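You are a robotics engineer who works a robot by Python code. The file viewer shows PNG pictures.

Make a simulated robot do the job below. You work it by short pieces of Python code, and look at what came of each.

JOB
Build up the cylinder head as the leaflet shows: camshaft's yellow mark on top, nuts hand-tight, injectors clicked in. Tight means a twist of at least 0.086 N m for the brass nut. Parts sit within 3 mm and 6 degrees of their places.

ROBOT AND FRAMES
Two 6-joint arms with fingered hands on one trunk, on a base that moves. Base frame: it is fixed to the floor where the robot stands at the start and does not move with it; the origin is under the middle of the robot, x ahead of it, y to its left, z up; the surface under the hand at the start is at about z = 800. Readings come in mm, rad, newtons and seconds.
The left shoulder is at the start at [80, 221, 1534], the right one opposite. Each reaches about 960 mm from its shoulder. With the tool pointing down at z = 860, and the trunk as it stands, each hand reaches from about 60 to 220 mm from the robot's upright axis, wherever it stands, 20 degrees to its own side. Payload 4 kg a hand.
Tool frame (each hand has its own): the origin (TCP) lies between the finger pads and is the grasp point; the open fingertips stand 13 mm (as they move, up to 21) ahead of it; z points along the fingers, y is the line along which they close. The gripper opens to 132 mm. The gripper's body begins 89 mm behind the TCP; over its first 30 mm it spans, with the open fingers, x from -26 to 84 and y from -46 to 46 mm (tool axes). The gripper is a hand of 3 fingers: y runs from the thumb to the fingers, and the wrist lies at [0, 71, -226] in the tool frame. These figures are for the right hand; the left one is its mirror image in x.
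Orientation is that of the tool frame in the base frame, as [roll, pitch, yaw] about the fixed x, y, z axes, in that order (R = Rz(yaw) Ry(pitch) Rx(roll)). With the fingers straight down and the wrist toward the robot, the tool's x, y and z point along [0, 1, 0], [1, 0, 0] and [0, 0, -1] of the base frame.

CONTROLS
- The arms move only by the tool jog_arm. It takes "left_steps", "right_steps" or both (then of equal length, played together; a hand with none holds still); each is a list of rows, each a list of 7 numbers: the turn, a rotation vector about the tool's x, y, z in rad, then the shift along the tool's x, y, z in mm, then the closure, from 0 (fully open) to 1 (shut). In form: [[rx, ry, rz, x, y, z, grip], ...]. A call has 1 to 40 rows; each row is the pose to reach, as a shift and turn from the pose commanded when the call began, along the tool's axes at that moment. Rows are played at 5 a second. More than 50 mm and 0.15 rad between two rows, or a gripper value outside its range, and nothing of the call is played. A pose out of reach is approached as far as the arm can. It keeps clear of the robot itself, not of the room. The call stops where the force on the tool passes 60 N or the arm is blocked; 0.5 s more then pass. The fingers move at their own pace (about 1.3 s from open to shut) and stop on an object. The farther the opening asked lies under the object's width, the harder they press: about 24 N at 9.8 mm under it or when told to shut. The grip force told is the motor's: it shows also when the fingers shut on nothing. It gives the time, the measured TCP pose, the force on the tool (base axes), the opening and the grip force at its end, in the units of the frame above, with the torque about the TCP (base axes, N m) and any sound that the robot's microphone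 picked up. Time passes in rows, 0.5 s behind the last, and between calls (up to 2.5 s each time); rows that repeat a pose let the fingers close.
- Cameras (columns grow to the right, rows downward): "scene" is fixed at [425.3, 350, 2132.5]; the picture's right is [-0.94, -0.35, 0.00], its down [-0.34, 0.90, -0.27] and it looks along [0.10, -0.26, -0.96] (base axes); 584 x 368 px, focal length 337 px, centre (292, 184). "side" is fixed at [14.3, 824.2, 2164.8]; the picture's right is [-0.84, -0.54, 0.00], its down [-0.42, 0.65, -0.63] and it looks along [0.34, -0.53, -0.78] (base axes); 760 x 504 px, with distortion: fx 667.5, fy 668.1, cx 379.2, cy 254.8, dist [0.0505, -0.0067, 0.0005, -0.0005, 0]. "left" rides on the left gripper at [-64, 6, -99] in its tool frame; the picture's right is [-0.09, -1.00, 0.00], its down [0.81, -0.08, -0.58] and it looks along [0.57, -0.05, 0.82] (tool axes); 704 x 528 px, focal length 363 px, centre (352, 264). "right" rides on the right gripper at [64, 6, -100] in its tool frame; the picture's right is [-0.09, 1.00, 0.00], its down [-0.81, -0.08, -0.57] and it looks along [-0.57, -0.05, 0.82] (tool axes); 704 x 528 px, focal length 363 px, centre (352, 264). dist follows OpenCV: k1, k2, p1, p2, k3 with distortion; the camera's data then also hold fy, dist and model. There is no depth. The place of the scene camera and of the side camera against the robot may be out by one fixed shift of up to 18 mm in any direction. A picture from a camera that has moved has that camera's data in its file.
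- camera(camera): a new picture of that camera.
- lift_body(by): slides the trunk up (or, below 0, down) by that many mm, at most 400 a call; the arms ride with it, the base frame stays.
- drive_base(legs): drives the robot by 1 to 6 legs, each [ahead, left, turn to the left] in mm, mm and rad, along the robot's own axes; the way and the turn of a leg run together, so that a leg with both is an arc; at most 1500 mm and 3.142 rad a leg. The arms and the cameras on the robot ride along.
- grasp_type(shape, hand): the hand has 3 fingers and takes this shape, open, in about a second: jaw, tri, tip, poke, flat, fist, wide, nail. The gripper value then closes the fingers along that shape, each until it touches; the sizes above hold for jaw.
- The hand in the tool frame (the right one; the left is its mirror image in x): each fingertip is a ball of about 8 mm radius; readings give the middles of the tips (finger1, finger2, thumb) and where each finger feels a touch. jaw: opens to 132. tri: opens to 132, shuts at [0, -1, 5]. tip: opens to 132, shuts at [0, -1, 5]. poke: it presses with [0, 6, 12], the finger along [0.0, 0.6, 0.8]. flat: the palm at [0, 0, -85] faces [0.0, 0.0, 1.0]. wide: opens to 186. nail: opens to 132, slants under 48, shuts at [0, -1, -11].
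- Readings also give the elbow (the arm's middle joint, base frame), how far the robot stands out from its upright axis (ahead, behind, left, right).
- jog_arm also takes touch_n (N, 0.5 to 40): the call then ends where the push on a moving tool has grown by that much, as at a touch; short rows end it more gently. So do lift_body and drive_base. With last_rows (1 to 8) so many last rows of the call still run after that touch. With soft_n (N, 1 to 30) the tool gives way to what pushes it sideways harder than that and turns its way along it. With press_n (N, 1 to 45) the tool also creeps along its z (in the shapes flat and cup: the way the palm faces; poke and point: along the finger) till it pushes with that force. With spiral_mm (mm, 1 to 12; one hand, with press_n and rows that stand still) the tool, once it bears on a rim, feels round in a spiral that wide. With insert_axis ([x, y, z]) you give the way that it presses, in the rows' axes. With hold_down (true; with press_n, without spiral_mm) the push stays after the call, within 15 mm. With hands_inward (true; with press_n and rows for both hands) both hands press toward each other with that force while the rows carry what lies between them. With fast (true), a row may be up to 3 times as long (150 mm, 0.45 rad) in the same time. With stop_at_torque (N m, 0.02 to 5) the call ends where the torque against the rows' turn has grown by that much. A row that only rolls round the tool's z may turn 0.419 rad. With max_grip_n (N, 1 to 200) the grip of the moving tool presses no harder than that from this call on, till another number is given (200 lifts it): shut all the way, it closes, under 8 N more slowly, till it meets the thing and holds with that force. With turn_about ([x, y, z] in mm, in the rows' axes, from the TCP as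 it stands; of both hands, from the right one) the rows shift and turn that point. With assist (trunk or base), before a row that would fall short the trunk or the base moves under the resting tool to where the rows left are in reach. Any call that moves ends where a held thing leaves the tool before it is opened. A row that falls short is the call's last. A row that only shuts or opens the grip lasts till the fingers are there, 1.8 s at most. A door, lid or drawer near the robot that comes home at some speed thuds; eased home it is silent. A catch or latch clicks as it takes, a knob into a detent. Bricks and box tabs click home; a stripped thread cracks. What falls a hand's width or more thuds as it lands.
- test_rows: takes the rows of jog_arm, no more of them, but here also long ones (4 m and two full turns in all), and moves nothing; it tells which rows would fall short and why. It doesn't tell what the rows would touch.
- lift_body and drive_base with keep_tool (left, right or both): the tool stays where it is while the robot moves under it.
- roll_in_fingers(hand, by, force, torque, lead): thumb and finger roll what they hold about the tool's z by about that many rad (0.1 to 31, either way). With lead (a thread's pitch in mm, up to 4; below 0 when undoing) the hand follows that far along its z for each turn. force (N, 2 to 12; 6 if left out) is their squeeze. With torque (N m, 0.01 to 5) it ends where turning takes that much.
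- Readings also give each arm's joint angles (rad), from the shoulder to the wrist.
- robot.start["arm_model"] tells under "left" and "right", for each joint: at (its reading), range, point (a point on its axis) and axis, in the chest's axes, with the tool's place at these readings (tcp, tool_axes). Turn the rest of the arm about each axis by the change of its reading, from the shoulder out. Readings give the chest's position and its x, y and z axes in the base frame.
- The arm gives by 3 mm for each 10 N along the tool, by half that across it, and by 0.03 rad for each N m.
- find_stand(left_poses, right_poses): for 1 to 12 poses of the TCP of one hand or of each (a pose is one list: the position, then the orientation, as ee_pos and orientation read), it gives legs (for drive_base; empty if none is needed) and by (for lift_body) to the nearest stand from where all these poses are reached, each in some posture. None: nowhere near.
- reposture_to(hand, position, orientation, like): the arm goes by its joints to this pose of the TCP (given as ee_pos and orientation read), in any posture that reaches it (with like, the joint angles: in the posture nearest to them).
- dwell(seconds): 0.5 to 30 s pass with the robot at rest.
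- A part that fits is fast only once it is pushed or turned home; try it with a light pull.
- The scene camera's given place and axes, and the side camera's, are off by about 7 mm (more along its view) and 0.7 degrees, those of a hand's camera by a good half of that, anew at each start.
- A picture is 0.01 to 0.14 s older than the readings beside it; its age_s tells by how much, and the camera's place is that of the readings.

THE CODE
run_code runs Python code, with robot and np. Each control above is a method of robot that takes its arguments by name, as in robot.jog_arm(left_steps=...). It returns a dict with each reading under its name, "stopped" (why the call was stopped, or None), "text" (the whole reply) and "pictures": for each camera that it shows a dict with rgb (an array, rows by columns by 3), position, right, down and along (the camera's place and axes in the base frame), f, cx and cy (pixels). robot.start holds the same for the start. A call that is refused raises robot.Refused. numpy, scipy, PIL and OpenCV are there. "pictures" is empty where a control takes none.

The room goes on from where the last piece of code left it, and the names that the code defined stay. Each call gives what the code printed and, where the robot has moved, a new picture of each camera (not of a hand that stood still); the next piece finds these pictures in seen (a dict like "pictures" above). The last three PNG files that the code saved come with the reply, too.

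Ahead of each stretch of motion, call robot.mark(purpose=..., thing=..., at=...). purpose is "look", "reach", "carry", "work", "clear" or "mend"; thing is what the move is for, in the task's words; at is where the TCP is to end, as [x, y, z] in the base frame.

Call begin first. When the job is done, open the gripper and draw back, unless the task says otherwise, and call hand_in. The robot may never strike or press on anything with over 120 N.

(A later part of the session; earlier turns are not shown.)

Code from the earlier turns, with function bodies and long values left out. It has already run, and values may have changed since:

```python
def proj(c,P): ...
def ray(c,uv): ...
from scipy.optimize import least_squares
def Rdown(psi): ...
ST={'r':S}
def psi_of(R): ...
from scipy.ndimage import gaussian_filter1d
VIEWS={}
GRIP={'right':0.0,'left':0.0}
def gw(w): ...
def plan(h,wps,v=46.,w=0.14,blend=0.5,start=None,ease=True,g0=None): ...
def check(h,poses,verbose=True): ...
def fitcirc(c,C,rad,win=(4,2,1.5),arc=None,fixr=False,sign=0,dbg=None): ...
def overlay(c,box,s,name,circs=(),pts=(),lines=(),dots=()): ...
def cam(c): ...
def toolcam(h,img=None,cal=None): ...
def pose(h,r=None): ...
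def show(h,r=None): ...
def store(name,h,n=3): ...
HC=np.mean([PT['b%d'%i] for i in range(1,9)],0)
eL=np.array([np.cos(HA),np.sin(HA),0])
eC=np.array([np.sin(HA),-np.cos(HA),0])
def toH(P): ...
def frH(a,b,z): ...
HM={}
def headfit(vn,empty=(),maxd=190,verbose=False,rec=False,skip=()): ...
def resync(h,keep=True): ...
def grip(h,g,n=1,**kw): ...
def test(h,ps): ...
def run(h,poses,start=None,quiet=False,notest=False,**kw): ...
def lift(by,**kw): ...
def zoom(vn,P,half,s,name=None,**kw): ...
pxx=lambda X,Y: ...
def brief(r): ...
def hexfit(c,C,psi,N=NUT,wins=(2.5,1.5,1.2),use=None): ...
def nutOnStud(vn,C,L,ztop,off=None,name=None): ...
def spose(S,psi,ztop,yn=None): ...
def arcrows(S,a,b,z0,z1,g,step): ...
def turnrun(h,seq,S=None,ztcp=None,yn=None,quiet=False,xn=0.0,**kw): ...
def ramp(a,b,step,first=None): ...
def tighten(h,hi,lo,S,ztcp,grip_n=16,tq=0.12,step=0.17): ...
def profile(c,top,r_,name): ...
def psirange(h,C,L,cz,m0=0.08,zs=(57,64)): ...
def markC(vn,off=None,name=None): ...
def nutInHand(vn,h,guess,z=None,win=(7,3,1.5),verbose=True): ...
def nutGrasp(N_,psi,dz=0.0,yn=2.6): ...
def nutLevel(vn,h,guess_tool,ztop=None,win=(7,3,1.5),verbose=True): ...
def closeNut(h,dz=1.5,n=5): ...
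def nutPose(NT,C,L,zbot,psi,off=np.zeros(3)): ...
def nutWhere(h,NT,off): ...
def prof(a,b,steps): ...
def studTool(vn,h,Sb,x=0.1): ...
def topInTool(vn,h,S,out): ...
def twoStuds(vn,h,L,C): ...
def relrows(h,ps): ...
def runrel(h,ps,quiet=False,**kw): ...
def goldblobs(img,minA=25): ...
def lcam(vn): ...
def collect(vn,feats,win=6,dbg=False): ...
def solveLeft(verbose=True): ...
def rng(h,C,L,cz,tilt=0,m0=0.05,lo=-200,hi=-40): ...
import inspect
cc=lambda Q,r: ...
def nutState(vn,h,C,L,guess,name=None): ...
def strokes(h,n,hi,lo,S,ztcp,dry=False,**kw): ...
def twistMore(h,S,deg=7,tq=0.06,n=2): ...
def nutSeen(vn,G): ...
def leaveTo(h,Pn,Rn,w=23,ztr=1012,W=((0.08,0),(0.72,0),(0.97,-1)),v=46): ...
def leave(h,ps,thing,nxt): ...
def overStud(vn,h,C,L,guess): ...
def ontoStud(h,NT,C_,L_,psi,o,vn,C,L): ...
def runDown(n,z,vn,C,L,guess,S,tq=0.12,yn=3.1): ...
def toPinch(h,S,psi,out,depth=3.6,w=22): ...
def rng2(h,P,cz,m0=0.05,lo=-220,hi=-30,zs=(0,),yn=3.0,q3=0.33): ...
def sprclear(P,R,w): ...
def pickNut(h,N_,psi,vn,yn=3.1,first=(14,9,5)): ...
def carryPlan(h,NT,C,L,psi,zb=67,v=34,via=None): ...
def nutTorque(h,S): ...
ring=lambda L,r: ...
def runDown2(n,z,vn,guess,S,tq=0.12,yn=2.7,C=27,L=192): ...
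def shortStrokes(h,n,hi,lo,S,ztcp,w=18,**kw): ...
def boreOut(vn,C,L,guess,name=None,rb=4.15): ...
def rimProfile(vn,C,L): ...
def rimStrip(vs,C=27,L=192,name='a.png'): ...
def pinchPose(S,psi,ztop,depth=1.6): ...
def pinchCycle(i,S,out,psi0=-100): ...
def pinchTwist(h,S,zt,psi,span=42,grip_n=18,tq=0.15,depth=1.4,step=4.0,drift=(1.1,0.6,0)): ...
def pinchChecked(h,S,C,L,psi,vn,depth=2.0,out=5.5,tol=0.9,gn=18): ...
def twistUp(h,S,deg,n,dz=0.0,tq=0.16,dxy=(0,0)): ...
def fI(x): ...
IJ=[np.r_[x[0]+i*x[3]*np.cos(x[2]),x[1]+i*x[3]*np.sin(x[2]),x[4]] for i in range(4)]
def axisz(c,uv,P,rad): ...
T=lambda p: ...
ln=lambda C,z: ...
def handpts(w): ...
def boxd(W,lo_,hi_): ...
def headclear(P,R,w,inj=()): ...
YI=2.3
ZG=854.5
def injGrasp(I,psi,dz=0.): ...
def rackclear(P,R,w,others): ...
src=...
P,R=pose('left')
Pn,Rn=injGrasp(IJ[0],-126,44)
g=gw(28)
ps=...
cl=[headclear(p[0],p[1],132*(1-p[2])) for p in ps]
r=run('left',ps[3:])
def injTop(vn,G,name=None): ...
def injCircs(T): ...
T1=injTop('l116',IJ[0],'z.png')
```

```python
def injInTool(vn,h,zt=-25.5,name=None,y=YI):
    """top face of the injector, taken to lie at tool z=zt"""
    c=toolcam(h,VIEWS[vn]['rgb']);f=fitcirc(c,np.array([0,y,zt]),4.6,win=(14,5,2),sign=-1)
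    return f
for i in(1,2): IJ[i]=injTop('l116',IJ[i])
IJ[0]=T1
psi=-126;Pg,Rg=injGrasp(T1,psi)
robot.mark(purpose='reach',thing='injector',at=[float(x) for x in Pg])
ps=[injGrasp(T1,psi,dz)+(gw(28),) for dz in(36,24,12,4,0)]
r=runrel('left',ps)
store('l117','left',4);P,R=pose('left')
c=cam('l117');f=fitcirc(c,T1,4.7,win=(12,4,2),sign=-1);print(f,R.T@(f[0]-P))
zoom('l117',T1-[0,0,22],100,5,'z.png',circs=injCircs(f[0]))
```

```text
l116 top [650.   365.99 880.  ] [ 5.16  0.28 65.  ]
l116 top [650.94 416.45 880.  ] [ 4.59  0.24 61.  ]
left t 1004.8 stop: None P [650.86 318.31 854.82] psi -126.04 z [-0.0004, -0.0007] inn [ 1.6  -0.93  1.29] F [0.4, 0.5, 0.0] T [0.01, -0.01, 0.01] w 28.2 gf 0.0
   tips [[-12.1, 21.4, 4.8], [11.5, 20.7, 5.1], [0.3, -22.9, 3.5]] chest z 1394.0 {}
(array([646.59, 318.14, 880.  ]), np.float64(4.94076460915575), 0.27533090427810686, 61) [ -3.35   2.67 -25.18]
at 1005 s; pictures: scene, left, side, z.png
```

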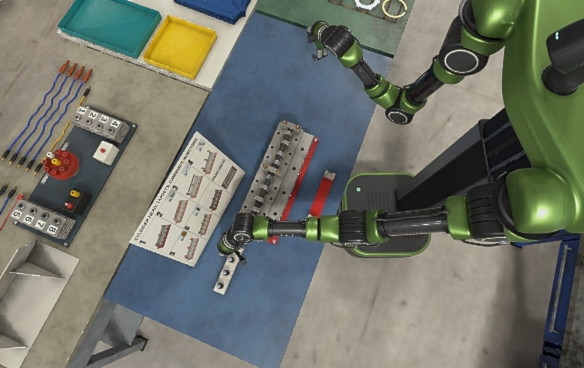

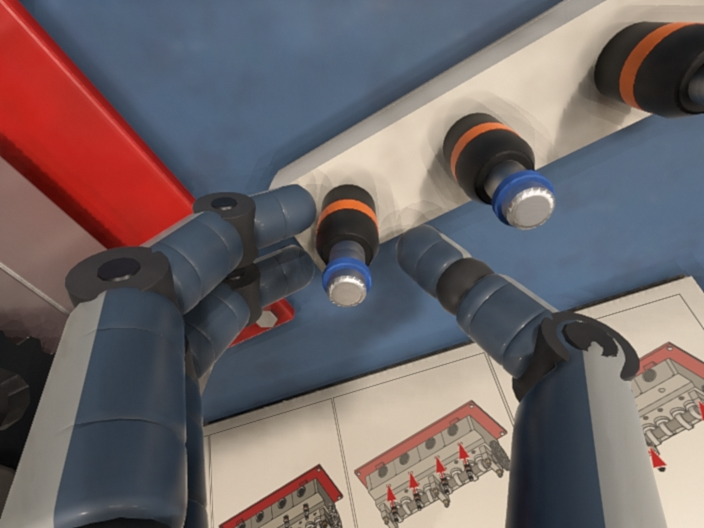

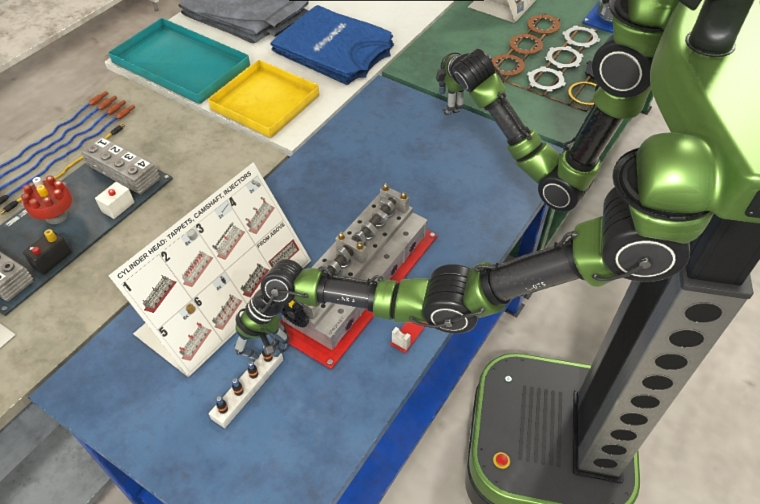

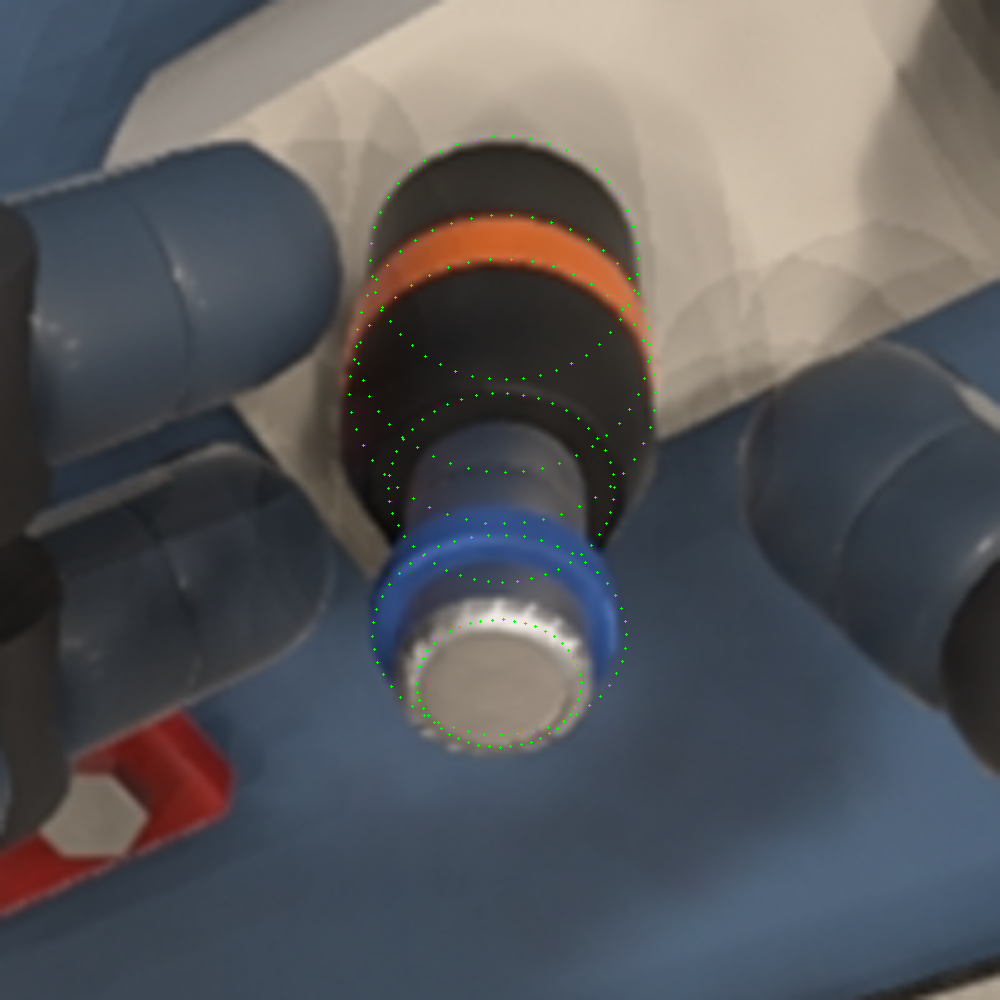

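```python
def ringC(vn,T,rad=4.9,win=(10,4,2)):
    return fitcirc(cam(vn),T,rad,win=win,sign=-1)
for vn in('l116','l117'):
    c=cam(vn);P,R=VIEWS[vn]['pose'];q=[ringC(vn,IJ[i]) for i in(0,1)]+([ringC(vn,IJ[2])] if vn=='l116' else [])
    d=np.linalg.norm(q[-1][0]-q[0][0])/(len(q)-1);k=50/d;a=c['position']+(q[0][0]-c['position'])*k
    print(vn,'pitch %.2f'%d,[round(f[1],2) for f in q],a,R.T@(a-P))
# band fit: orange/black edges against the model, one 3-D shift
from scipy.ndimage import map_coordinates
def bandfit(vn,T0,name=None,tilt=False,c=None):
    c=c or cam(vn);img=c['rgb'].astype(float);O=np.clip(img[...,0]-img[...,2]-15,0,None);O=O/np.percentile(O[O>20],80)
    Bl=np.clip(img[...,2]-img[...,0]-25,0,None)
    d=(c['position']-T0)*[1,1,0];a0=np.arctan2(d[1],d[0]);x=np.zeros(3)
    th=a0+np.radians(np.arange(-72,73,6));U=np.c_[np.cos(th),np.sin(th),0*th];E=[];M=[]
    for it,wn in enumerate((4,2,1.2)):
        E=[];M=[]
        for z,sg in((-30.1,-1),(-36.9,1)):
            for u in U:
                zz=np.arange(-wn,wn+.01,0.1);X=T0+x+u*10.3+np.outer(z+zz,[0,0,1]);uv=proj(c,X);v=map_coordinates(O,[uv[:,1]-.5,uv[:,0]-.5],order=1)
                g=sg*gaussian_filter1d(v,3,order=1);k=g.argmax()
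                if g[k]>0.012 and 1<k<len(zz)-2: E.append(uv[k]);M.append(z)
        E=np.array(E);M=np.array(M)
        def f(x):
            r_=np.array([ray(c,e) for e in E]);t=((T0[2]+x[2]+M)-c['position'][2])/r_[:,2];Q=c['position']+r_*t[:,None]
            return np.r_[np.linalg.norm(Q[:,:2]-(T0+x)[:2],axis=1)-10.3]
        s=least_squares(f,x,loss='cauchy',f_scale=0.15);x=s.x
    if name: zoom(vn,T0+x-[0,0,22],100,5,name,circs=injCircs(T0+x),dots=E)
    return T0+x,float(np.median(np.abs(s.fun))),len(E)
for vn,G in(('l116',T1),('l117',np.array([646.6,318.1,880]))):
    T,res,n=bandfit(vn,G,'z.png');P,R=VIEWS[vn]['pose'];print(vn,T,res,n,R.T@(T-P))
```

```text
l116 pitch 49.53 [np.float64(5.05), np.float64(5.18), np.float64(5.15)] [649.64 316.35 878.89] [ 1.48  2.19 18.83]
l117 pitch 48.36 [np.float64(4.67), np.float64(5.14)] [647.92 317.08 877.46] [ -1.65   2.74 -22.64]
l116 [644.37 319.32 894.34] 0.07531971539828763 30 [-4.53  2.93  3.38]
l117 [645.45 318.56 883.15] 0.04882602006357217 38 [ -4.52   3.01 -28.33]
at 1005 s; pictures: z.png
```

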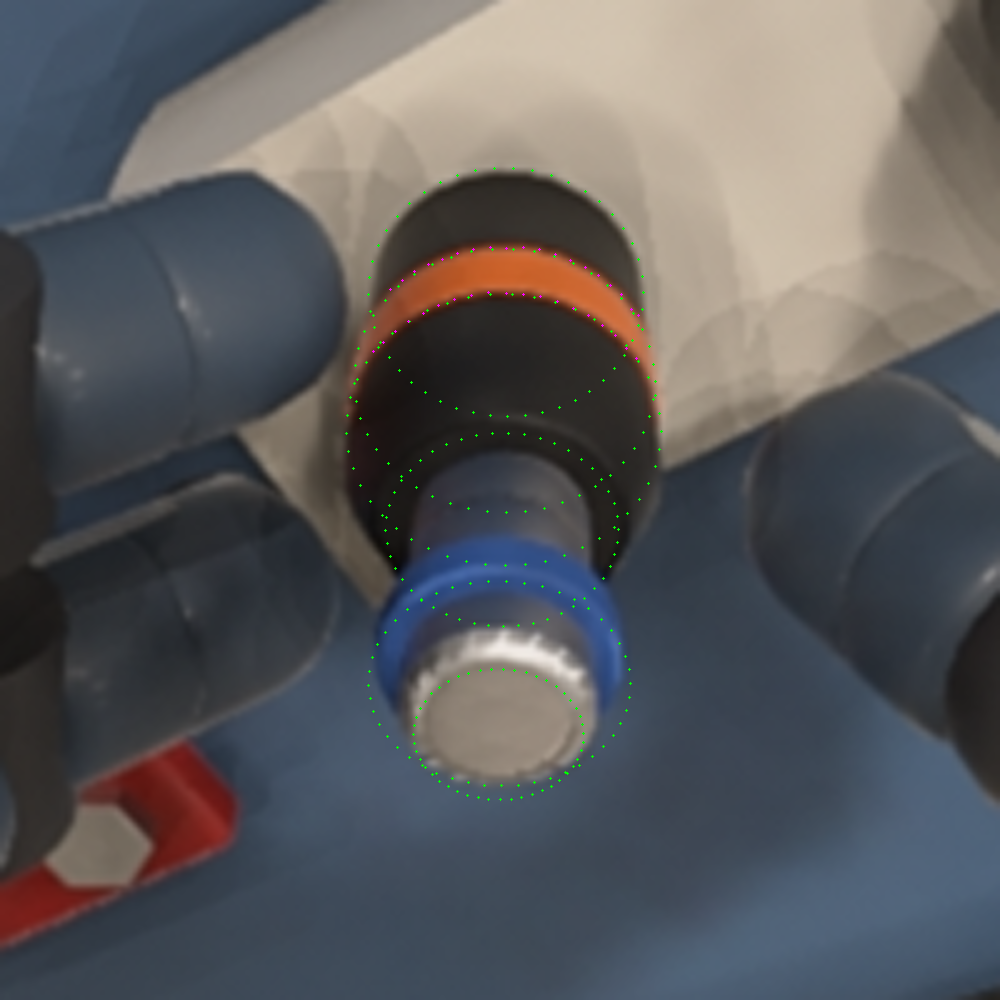

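```python
import inspect
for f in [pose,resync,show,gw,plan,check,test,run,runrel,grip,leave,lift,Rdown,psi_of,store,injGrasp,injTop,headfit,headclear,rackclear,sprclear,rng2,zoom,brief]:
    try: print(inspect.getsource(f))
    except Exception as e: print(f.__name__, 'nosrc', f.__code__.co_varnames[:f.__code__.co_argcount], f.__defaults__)
print(pose('left'))
```

```text
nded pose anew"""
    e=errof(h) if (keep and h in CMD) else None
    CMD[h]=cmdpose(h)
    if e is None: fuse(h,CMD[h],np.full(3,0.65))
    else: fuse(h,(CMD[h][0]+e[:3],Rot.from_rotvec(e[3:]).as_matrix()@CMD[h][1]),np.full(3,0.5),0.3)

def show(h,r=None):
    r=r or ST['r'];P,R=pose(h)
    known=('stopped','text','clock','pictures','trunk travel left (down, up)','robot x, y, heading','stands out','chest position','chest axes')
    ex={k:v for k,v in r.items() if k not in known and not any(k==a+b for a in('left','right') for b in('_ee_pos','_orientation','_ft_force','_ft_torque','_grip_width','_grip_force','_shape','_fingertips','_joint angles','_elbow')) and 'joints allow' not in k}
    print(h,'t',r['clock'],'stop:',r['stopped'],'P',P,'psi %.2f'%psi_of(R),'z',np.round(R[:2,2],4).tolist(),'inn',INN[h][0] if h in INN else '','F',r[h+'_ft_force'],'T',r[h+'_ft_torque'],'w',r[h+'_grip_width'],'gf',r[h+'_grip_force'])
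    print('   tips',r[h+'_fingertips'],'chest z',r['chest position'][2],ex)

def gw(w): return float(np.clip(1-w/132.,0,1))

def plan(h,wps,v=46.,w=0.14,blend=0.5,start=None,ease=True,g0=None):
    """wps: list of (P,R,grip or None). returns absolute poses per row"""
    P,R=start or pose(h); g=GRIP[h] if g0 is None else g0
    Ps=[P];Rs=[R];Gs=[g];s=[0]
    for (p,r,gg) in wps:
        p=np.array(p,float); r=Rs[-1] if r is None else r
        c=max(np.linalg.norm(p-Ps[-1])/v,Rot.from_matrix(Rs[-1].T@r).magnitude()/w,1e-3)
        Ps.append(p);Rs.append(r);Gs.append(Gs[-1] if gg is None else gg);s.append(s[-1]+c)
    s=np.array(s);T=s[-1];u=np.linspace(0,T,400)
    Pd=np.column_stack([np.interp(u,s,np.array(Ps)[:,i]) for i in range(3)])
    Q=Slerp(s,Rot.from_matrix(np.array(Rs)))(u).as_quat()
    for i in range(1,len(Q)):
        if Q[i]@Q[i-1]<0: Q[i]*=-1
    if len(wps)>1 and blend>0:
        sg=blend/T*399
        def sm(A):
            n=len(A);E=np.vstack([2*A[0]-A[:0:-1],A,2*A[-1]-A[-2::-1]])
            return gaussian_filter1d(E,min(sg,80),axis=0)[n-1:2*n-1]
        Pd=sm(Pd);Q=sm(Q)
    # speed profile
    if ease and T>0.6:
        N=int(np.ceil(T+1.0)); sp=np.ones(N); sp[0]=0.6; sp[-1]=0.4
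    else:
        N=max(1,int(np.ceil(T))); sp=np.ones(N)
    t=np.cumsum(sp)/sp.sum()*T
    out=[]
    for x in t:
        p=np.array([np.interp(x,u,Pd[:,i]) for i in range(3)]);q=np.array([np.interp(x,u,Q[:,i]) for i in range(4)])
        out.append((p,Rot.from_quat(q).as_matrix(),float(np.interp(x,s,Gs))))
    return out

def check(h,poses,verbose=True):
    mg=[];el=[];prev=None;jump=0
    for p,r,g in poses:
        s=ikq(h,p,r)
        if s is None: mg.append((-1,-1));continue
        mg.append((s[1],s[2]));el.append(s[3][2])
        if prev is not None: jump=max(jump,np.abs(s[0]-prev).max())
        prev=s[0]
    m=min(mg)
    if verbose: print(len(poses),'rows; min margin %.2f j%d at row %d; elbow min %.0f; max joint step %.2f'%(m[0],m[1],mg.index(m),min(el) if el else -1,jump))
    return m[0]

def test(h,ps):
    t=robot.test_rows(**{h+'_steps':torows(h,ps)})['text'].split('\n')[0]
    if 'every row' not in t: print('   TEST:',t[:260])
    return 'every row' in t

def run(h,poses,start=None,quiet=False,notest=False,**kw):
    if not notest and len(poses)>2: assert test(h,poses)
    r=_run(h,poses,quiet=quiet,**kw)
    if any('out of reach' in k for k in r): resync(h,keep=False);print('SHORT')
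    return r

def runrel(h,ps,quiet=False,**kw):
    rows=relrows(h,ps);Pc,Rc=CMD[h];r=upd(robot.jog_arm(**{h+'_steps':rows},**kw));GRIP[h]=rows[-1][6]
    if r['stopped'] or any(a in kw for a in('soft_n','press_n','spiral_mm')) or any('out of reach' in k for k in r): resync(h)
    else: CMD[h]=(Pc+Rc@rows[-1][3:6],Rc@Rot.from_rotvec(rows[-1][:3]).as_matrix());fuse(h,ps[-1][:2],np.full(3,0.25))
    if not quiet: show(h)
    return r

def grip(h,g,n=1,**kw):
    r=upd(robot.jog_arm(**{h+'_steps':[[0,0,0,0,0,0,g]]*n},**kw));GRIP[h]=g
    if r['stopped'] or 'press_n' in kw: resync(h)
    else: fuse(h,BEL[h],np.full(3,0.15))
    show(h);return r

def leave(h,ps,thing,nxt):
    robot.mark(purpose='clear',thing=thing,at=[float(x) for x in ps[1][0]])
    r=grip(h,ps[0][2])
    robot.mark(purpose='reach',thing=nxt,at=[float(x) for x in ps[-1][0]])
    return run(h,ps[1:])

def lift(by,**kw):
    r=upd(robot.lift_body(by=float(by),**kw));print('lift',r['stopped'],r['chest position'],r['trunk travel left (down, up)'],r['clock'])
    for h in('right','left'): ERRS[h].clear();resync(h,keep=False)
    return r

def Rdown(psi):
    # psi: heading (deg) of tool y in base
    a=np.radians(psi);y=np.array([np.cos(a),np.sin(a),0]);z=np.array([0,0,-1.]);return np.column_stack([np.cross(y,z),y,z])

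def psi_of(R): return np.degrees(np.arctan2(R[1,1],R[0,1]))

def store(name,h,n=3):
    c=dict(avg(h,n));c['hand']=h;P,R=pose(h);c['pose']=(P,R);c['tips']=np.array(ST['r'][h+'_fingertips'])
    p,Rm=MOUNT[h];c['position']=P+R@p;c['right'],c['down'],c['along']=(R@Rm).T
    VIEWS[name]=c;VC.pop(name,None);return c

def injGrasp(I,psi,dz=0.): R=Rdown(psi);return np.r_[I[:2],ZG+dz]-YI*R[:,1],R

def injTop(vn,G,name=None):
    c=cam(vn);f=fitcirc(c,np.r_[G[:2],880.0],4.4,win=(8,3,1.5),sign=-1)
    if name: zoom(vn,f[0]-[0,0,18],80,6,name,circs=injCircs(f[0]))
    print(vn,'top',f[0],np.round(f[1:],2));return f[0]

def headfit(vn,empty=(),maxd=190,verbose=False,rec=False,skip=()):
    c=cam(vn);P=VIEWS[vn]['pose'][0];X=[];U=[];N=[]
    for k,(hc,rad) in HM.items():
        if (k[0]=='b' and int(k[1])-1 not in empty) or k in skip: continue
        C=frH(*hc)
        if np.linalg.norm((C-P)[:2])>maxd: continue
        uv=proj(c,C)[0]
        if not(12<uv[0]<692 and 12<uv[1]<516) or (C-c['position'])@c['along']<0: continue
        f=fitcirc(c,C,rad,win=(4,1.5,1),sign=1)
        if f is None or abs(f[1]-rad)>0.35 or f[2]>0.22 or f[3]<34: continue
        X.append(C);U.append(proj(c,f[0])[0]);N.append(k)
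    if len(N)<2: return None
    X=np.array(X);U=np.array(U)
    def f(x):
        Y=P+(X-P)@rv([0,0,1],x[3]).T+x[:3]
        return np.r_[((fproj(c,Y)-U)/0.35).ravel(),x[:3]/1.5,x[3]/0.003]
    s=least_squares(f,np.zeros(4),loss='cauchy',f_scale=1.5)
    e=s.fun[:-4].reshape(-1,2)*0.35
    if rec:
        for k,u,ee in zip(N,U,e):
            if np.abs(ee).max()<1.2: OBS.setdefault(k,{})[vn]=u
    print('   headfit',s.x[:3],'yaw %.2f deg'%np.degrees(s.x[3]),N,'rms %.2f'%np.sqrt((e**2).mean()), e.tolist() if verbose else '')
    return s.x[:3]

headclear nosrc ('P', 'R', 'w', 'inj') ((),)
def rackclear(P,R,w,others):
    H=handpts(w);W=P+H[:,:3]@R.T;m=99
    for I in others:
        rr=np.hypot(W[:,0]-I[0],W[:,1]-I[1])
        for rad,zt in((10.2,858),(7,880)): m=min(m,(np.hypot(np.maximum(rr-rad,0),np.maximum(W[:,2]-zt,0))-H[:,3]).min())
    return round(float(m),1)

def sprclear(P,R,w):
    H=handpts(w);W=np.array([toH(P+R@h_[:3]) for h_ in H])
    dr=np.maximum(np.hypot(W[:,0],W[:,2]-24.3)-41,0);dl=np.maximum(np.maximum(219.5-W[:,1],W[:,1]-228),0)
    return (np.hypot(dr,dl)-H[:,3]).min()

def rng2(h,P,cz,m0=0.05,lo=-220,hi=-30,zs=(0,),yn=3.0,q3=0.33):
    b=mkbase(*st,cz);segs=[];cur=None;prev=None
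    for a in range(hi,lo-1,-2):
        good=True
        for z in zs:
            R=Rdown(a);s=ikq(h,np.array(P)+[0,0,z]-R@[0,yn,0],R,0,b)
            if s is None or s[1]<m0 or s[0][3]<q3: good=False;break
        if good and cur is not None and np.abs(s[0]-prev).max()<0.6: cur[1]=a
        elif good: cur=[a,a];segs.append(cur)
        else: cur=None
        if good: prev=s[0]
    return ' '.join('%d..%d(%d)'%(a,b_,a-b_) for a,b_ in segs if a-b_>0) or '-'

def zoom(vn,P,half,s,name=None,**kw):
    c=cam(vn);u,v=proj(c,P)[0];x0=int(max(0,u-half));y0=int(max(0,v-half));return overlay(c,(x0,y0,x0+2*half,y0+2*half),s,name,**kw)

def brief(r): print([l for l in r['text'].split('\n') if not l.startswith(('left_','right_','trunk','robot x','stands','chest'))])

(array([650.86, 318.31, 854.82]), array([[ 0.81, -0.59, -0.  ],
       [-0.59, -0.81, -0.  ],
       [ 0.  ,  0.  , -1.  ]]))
at 1005 s; pictures: none, as the robot has not moved
```

```python
print(IJ, ZG, YI, GRIP, HM.keys())
show('left')
overlay(cam('l117'),(0,0,704,528),1,'a.png')
```

```text
[array([649.11, 316.68, 880.  ]), array([650.  , 365.99, 880.  ]), array([650.94, 416.45, 880.  ]), array([649.59, 467.03, 879.93])] 854.5 2.3 {'right': 0.696969696969697, 'left': 0.7878787878787878} dict_keys(['b1', 'b2', 'b3', 'b4', 'b5', 'b6', 'b7', 'b8', 'h1a', 'h1b', 'h2a', 'h2b', 'h3a', 'h3b', 'h4a', 'h4b', 'h5a', 'h5b', 'h6a', 'h6b', 'i1', 'i2', 'i3', 'i4'])
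left t 1004.8 stop: None P [650.86 318.31 854.82] psi -126.04 z [-0.0004, -0.0007] inn [ 1.6  -0.93  1.29] F [0.4, 0.5, 0.0] T [0.01, -0.01, 0.01] w 28.2 gf 0.0
   tips [[-12.1, 21.4, 4.8], [11.5, 20.7, 5.1], [0.3, -22.9, 3.5]] chest z 1394.0 {}
at 1005 s; pictures: a.png
```

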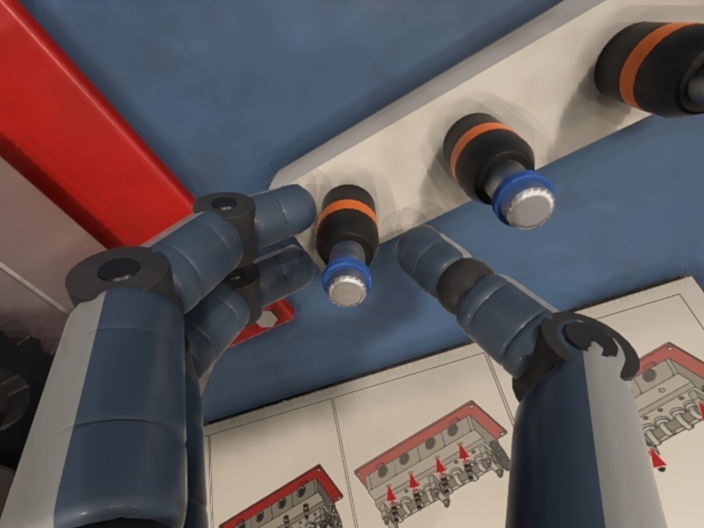

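```python
for vn in ('l116','l117'):
    T=injTop(vn,IJ[0]);P,R=VIEWS[vn]['pose'];print(P,'tool',R.T@(T-P))
store('l118','left');T=injTop('l118',IJ[0],'a.png');P,R=pose('left');print(R.T@(T-P))
print(HM['i1'],HM['i2'],HM['i3'],HM['i4'],eC,eL,HC)
print(ST['r']['text'])
```

```text
l116 top [649.13 316.67 880.  ] [ 5.05  0.22 62.  ]
[649.75 319.02 897.72] tool [ 0.88  2.24 17.73]
l117 top [646.59 318.13 880.  ] [ 4.94  0.27 57.  ]
[650.86 318.31 854.82] tool [ -3.34   2.68 -25.18]
l118 top [646.59 318.13 880.  ] [ 4.94  0.25 57.  ]
[ -3.34   2.68 -25.18]
((-68, -140, -18), 7.2) ((-68, -52, -18), 7.2) ((-68, 52, -18), 7.2) ((-68, 140, -18), 7.2) [ 1.   -0.02  0.  ] [0.02 1.   0.  ] [622.21  11.97 903.13]
clock: 1004.8
left_ee_pos: [651.1, 318.6, 855.5]
left_orientation: [3.138, -0.001, -0.631]
left_ft_force: [0.4, 0.5, 0.0]
left_ft_torque: [0.01, -0.01, 0.01]
left_grip_width: 28.2
left_grip_force: 0.0
left_shape: jaw
left_fingertips: [[-12.1, 21.4, 4.8], [11.5, 20.7, 5.1], [0.3, -22.9, 3.5]]
left_joint angles: [-0.033, 0.689, 0.0, 0.855, -0.449, -0.988, -2.4]
left_elbow: [285.2, 149.6, 1128.5]
right_ee_pos: [639.2, -473.4, 1033.5]
right_orientation: [-2.796, -0.002, -2.272]
right_ft_force: [0.2, -0.7, -0.3]
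right_ft_torque: [0.0, 0.0, -0.03]
right_grip_width: 39.3
right_grip_force: 0.1
right_shape: tip
right_fingertips: [[11.7, 27.7, 5.4], [-12.3, 27.9, 4.8], [-0.1, -29.1, 3.5]]
right_joint angles: [0.456, 0.045, 0.0, 2.257, -0.536, -1.379, -2.686]
right_elbow: [249.4, -358.4, 1020.5]
left joints allow a turn about the tool's z of: [0.349, -0.698]
trunk travel left (down, up): [-648.0, 192.0]
robot x, y, heading: [41.9, -176.8, 0.375]
stands out: [812.0, 290.0, 315.0, 544.0]
chest position: [42.5, -175.6, 1394.0]
chest axes: [[0.9313, 0.3641, -0.0028], [-0.3641, 0.9313, 0.0004], [0.0027, 0.0007, 1.0]]
at 1005 s; pictures: a.png
```

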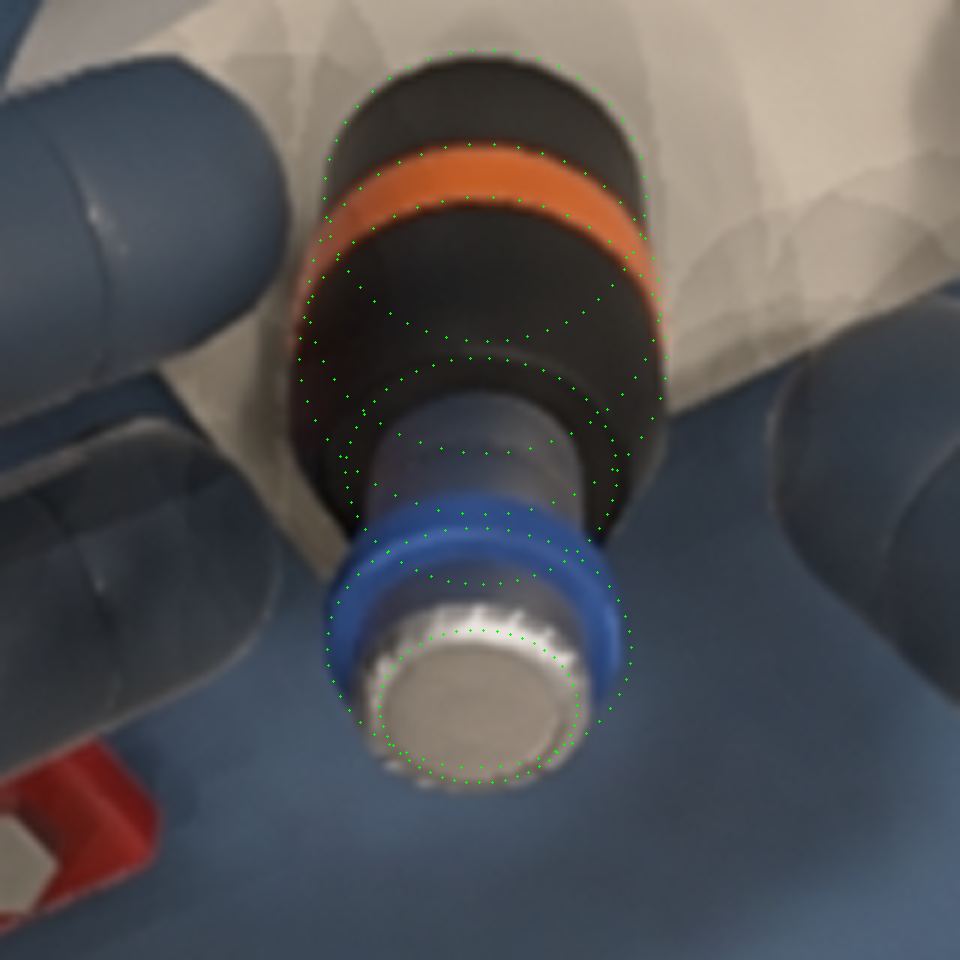

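```python
P,R=pose('left');Pn=P+R@np.array([-2.4,0.3,0.8])
robot.mark(purpose='reach',thing='injector',at=[float(x) for x in Pn])
r=runrel('left',[(Pn,R,gw(28)),(Pn,R,gw(24)),(Pn,R,1.0)],max_grip_n=200)
brief(r)
store('l119','left');T=injTop('l119',IJ[0]+[-2,1,0],'a.png');P,R=pose('left');print(R.T@(T-P))
```

```text
left t 1006.8 stop: None P [648.79 319.36 854.07] psi -126.08 z [-0.001, -0.0012] inn [ 0.19 -0.47  0.18] F [-0.2, -0.9, 0.6] T [0.02, 0.0, -0.01] w 15.0 gf 16.8
   tips [[-12.0, 11.3, 4.8], [12.4, 15.3, 4.8], [-0.2, -14.6, 3.2]] chest z 1394.0 {'left_mean force': [-0.1, -0.19, 0.04], 'left_touch': [[-6.8, 8.5, 3.9], [8.0, 10.6, 5.0], [-0.2, -7.5, 2.8]], 'right_mean force': [0.03, 0.1, -0.12]}
['clock: 1006.8', "left joints allow a turn about the tool's z of: [0.349, -0.698]"]
l119 top [647.76 316.02 880.  ] [ 5.08  0.22 66.  ]
[  1.13   3.35 -25.93]
at 1007 s; pictures: scene, left, side, a.png
```

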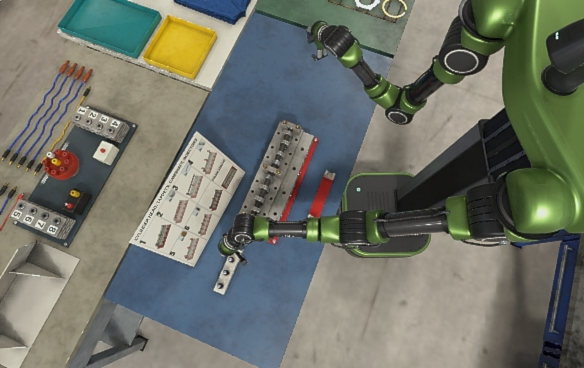

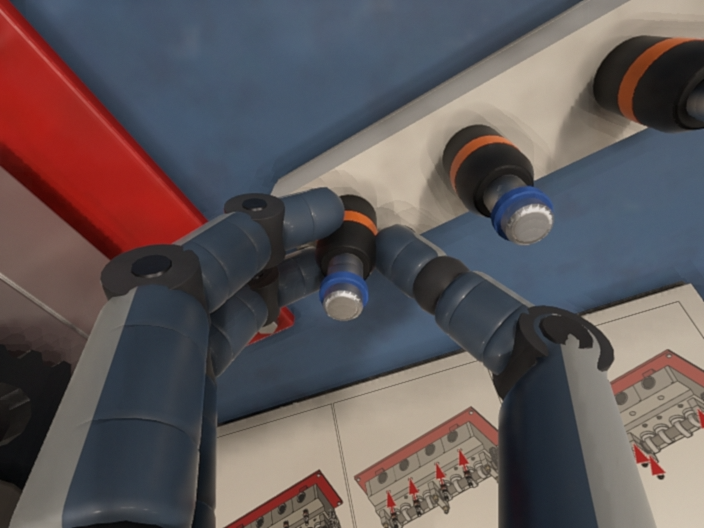

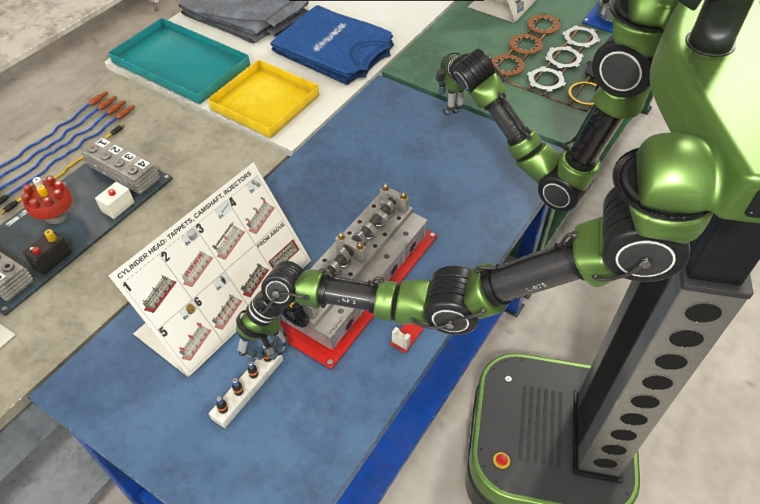

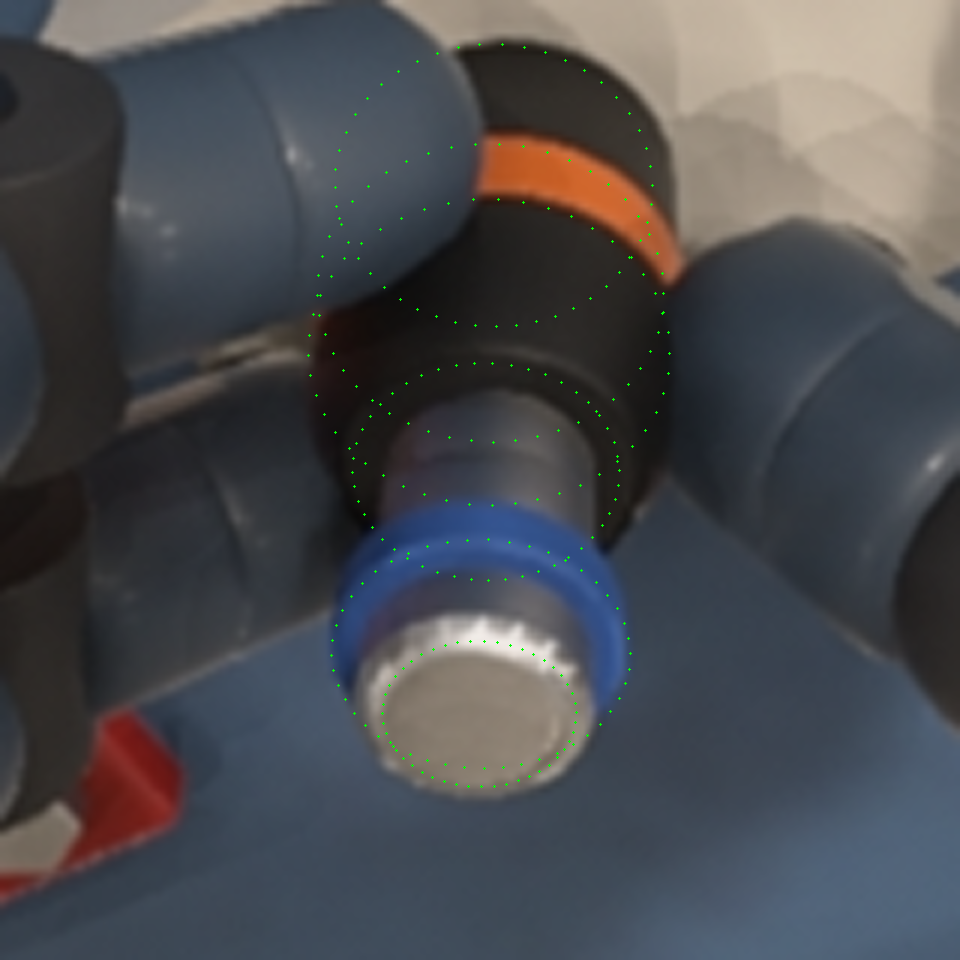

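```python
IH=[-140,-52,52,140]
def circum(t):
    t=np.array(t)[:,:2];A=2*(t[1:]-t[0]);b=(t[1:]**2).sum(1)-(t[0]**2).sum();c=np.linalg.solve(A,b);return c,np.linalg.norm(t[0]-c)
print(circum(ST['r']['left_fingertips']))
def injPose(L,psi,z,off=(2,2)):
    R=Rdown(psi);return frH(-68,L,z)-R@np.array([off[0],off[1],0]),R
def injCarry(L,psi,off,zh=45):
    P,R=pose('left');Ph,Rh=injPose(L,psi,zh,off)
    R0=Rdown(psi_of(R));pm=(psi_of(R)+psi)/2
    a=plan('left',[(P+[0,0,24],R0,1.0)],v=12,ease=False)
    b=plan('left',[(P+[0,0,75],R0,1.0),(frH(-75,262,85),Rdown(pm),1.0),(frH(-75,min(L+45,200),78 if L>100 else 62),Rh,1.0),(Ph+[0,0,8],Rh,1.0),(Ph,Rh,1.0)],v=36,start=(P+[0,0,24],R0),blend=0.5)
    return a+b
ps=injCarry(-140,-112,(2,2))
check('left',ps);print(test('left',ps))
for p,R,g in ps: print(np.round(toH(p)),round(psi_of(R)),'spr %.0f'%sprclear(p,R,15),'head',headclear(p,R,15),'rack',rackclear(p,R,15,IJ[1:]))
for L in IH: print(L,rng2('left',frH(-68,L,7),1394,zs=(0,40)))
```

```text
(array([2.04, 2.06]), np.float64(16.810052831582958))
20 rows; min margin 0.09 j5 at row 17; elbow min 1059; max joint step 0.17
True
[ 20. 308. -37.] -126 spr 27 head (27.0, 'cam') rack 10.8
[ 20. 308. -25.] -126 spr 27 head (27.0, 'cam') rack 14.3
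[ 20. 308.  -5.] -126 spr 27 head (26.8, 'cam') rack 22.4
[ 13. 304.  25.] -126 spr 23 head (23.4, 'spr') rack 44.4
[-10. 293.  44.] -124 spr 20 head (19.7, 'spr') rack 69.0
[-36. 281.  61.] -122 spr 22 head (22.3, 'spr') rack 97.8
[-62. 266.  77.] -120 spr 31 head (31.3, 'spr') rack 99.0
[-74. 242.  83.] -119 spr 40 head (37.1, 'nut192') rack 99.0
[-75. 208.  82.] -118 spr 36 head (31.2, 'nut192') rack 99.0
[-75. 174.  79.] -117 spr 44 head (27.0, 'nut192') rack 99.0
[-75. 140.  77.] -117 spr 64 head (34.2, 'nut192') rack 99.0
[-75. 106.  75.] -116 spr 87 head (48.9, 'cam') rack 99.0
[-75.  72.  73.] -115 spr 114 head (47.8, 'nut0') rack 99.0
[-75.  38.  71.] -115 spr 144 head (28.7, 'nut0') rack 99.0
[-75.   4.  68.] -114 spr 175 head (27.0, 'nut0') rack 99.0
[-75. -31.  66.] -113 spr 207 head (23.9, 'nut0') rack 99.0
[-75. -65.  64.] -113 spr 239 head (34.8, 'nut0') rack 99.0
[-74. -99.  60.] -112 spr 272 head (41.6, 'cam') rack 99.0
[ -70. -128.   51.] -112 spr 299 head (32.6, 'nut-192') rack 99.0
[ -69. -137.   45.] -112 spr 308 head (26.2, 'cap-192') rack 99.0
-140 -108..-188(80) -212..-220(8)
-52 -102..-180(78) -202..-220(18)
52 -92..-168(76) -190..-220(30)
140 -80..-158(78) -182..-220(38)
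at 1007 s; pictures: scene, side
```

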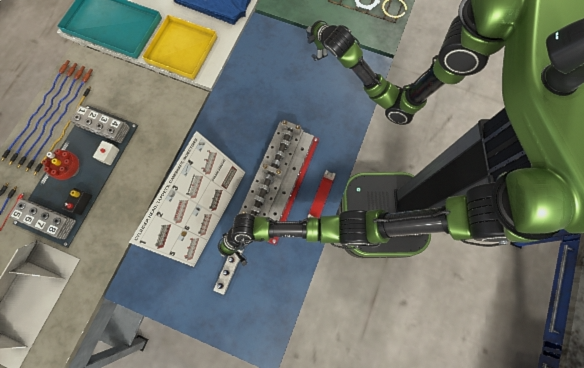

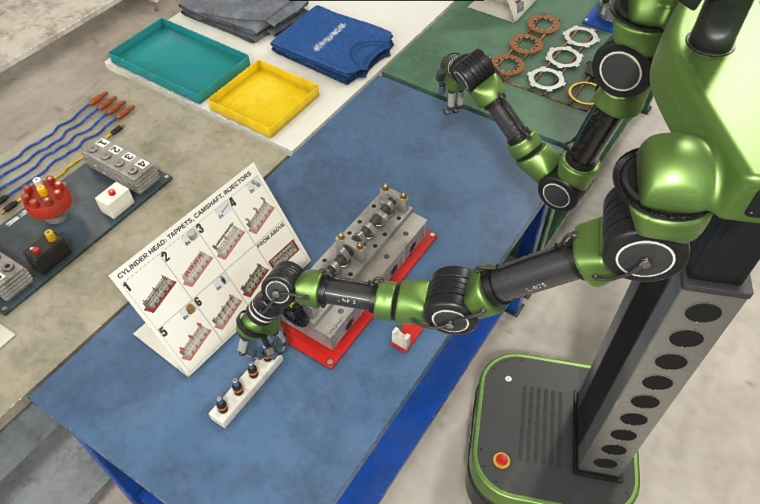

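```python
robot.mark(purpose='carry',thing='injector',at=[float(x) for x in injPose(-140,-112,7)[0]])
r=run('left',ps);brief(r)
store('l120','left');d=headfit('l120',maxd=260,verbose=True)
zoom('l120',frH(-68,-140,0),110,4,'a.png',circs=[(frH(-68,-140,-18),7.2)])
```

```text
left t 1011.5 stop: None P [ 551.64 -123.61  949.27] psi -112.16 z [-0.0001, 0.0029] inn [1.93 0.58 1.64] F [-0.9, 0.2, -0.2] T [-0.02, -0.03, -0.01] w 13.5 gf 24.0
   tips [[-11.9, 12.1, 4.0], [12.3, 14.4, 4.1], [0.2, -13.0, 2.7]] chest z 1395.3 {'left_touch': [[-6.5, 8.4, 3.8], [8.4, 11.0, 4.4], [0.4, -7.3, 2.6]]}
['clock: 1011.5', "left joints allow a turn about the tool's z of: [1.396, -0.175]"]
   headfit [-0.11  0.81 -0.49] yaw 0.08 deg ['h2b', 'h3b', 'i1', 'i2'] rms 0.52 [[-1.363196672515528, 0.4671251770656397], [0.03269411759936247, 0.04827037856182415], [0.19573084700488153, -0.18725145810680033], [-0.0411172534072648, -0.13280509667106344]]
at 1011 s; pictures: scene, left, side, a.png
```

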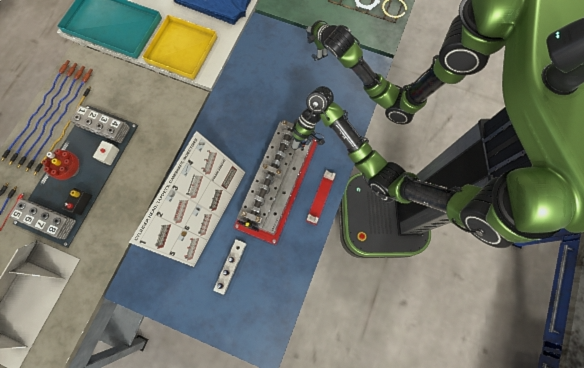

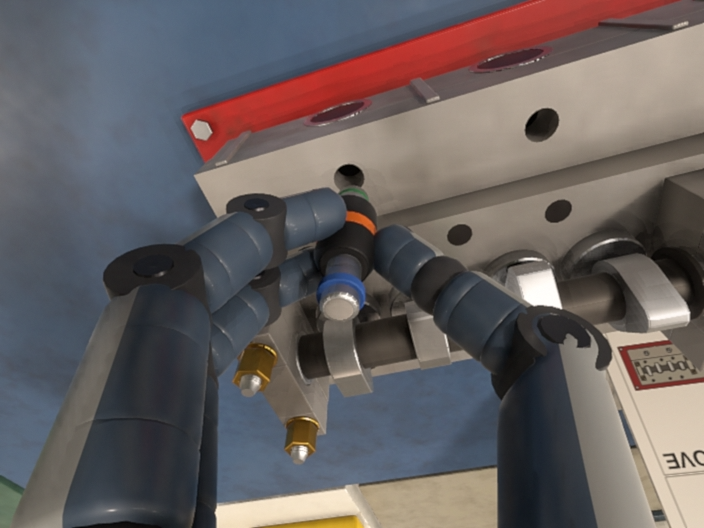

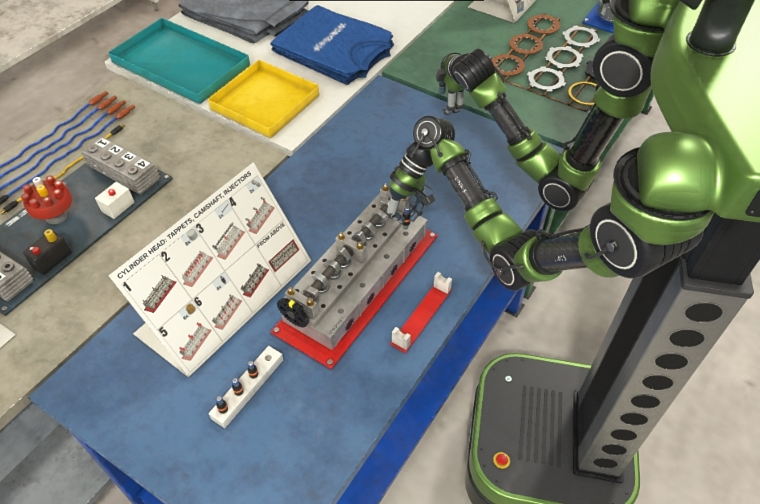

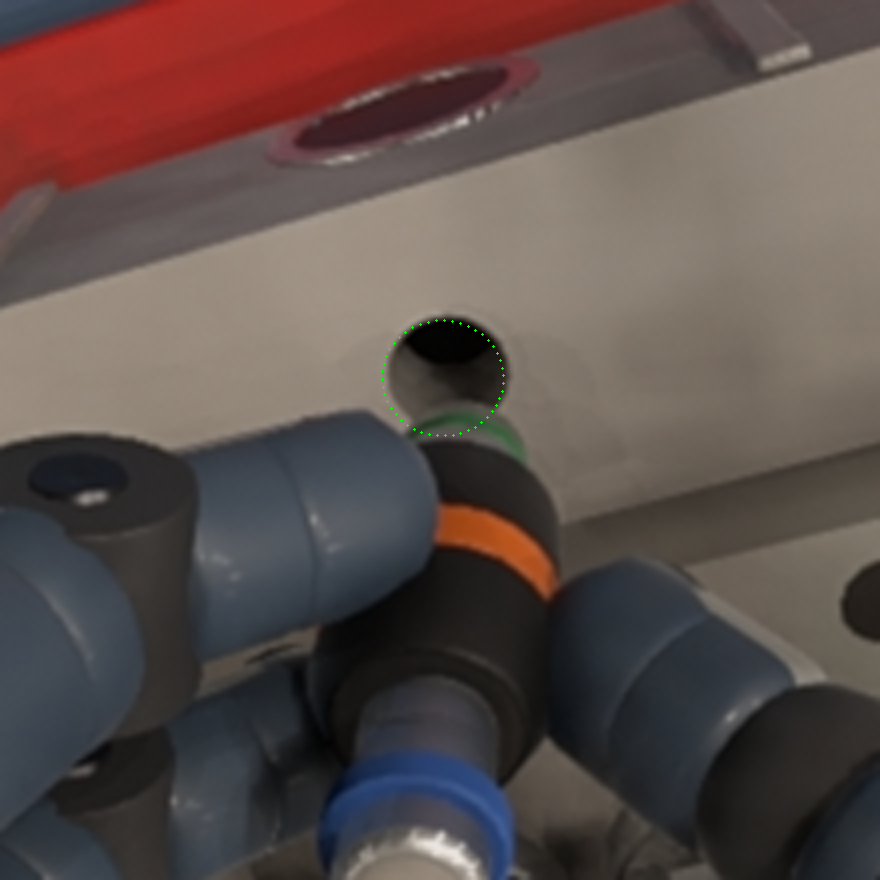

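```python
print(circum(ST['r']['left_fingertips']))
c=cam('l120');overlay(c,(290,150,410,330),6,'a.png')
overlay(cam('l119'),(290,150,410,330),6,'b.png')
overlay(cam('l118'),(290,150,410,330),6,'c.png')
```

```text
(array([1.18, 2.94]), np.float64(15.969049914731041))
at 1011 s; pictures: a.png, b.png, c.png
```

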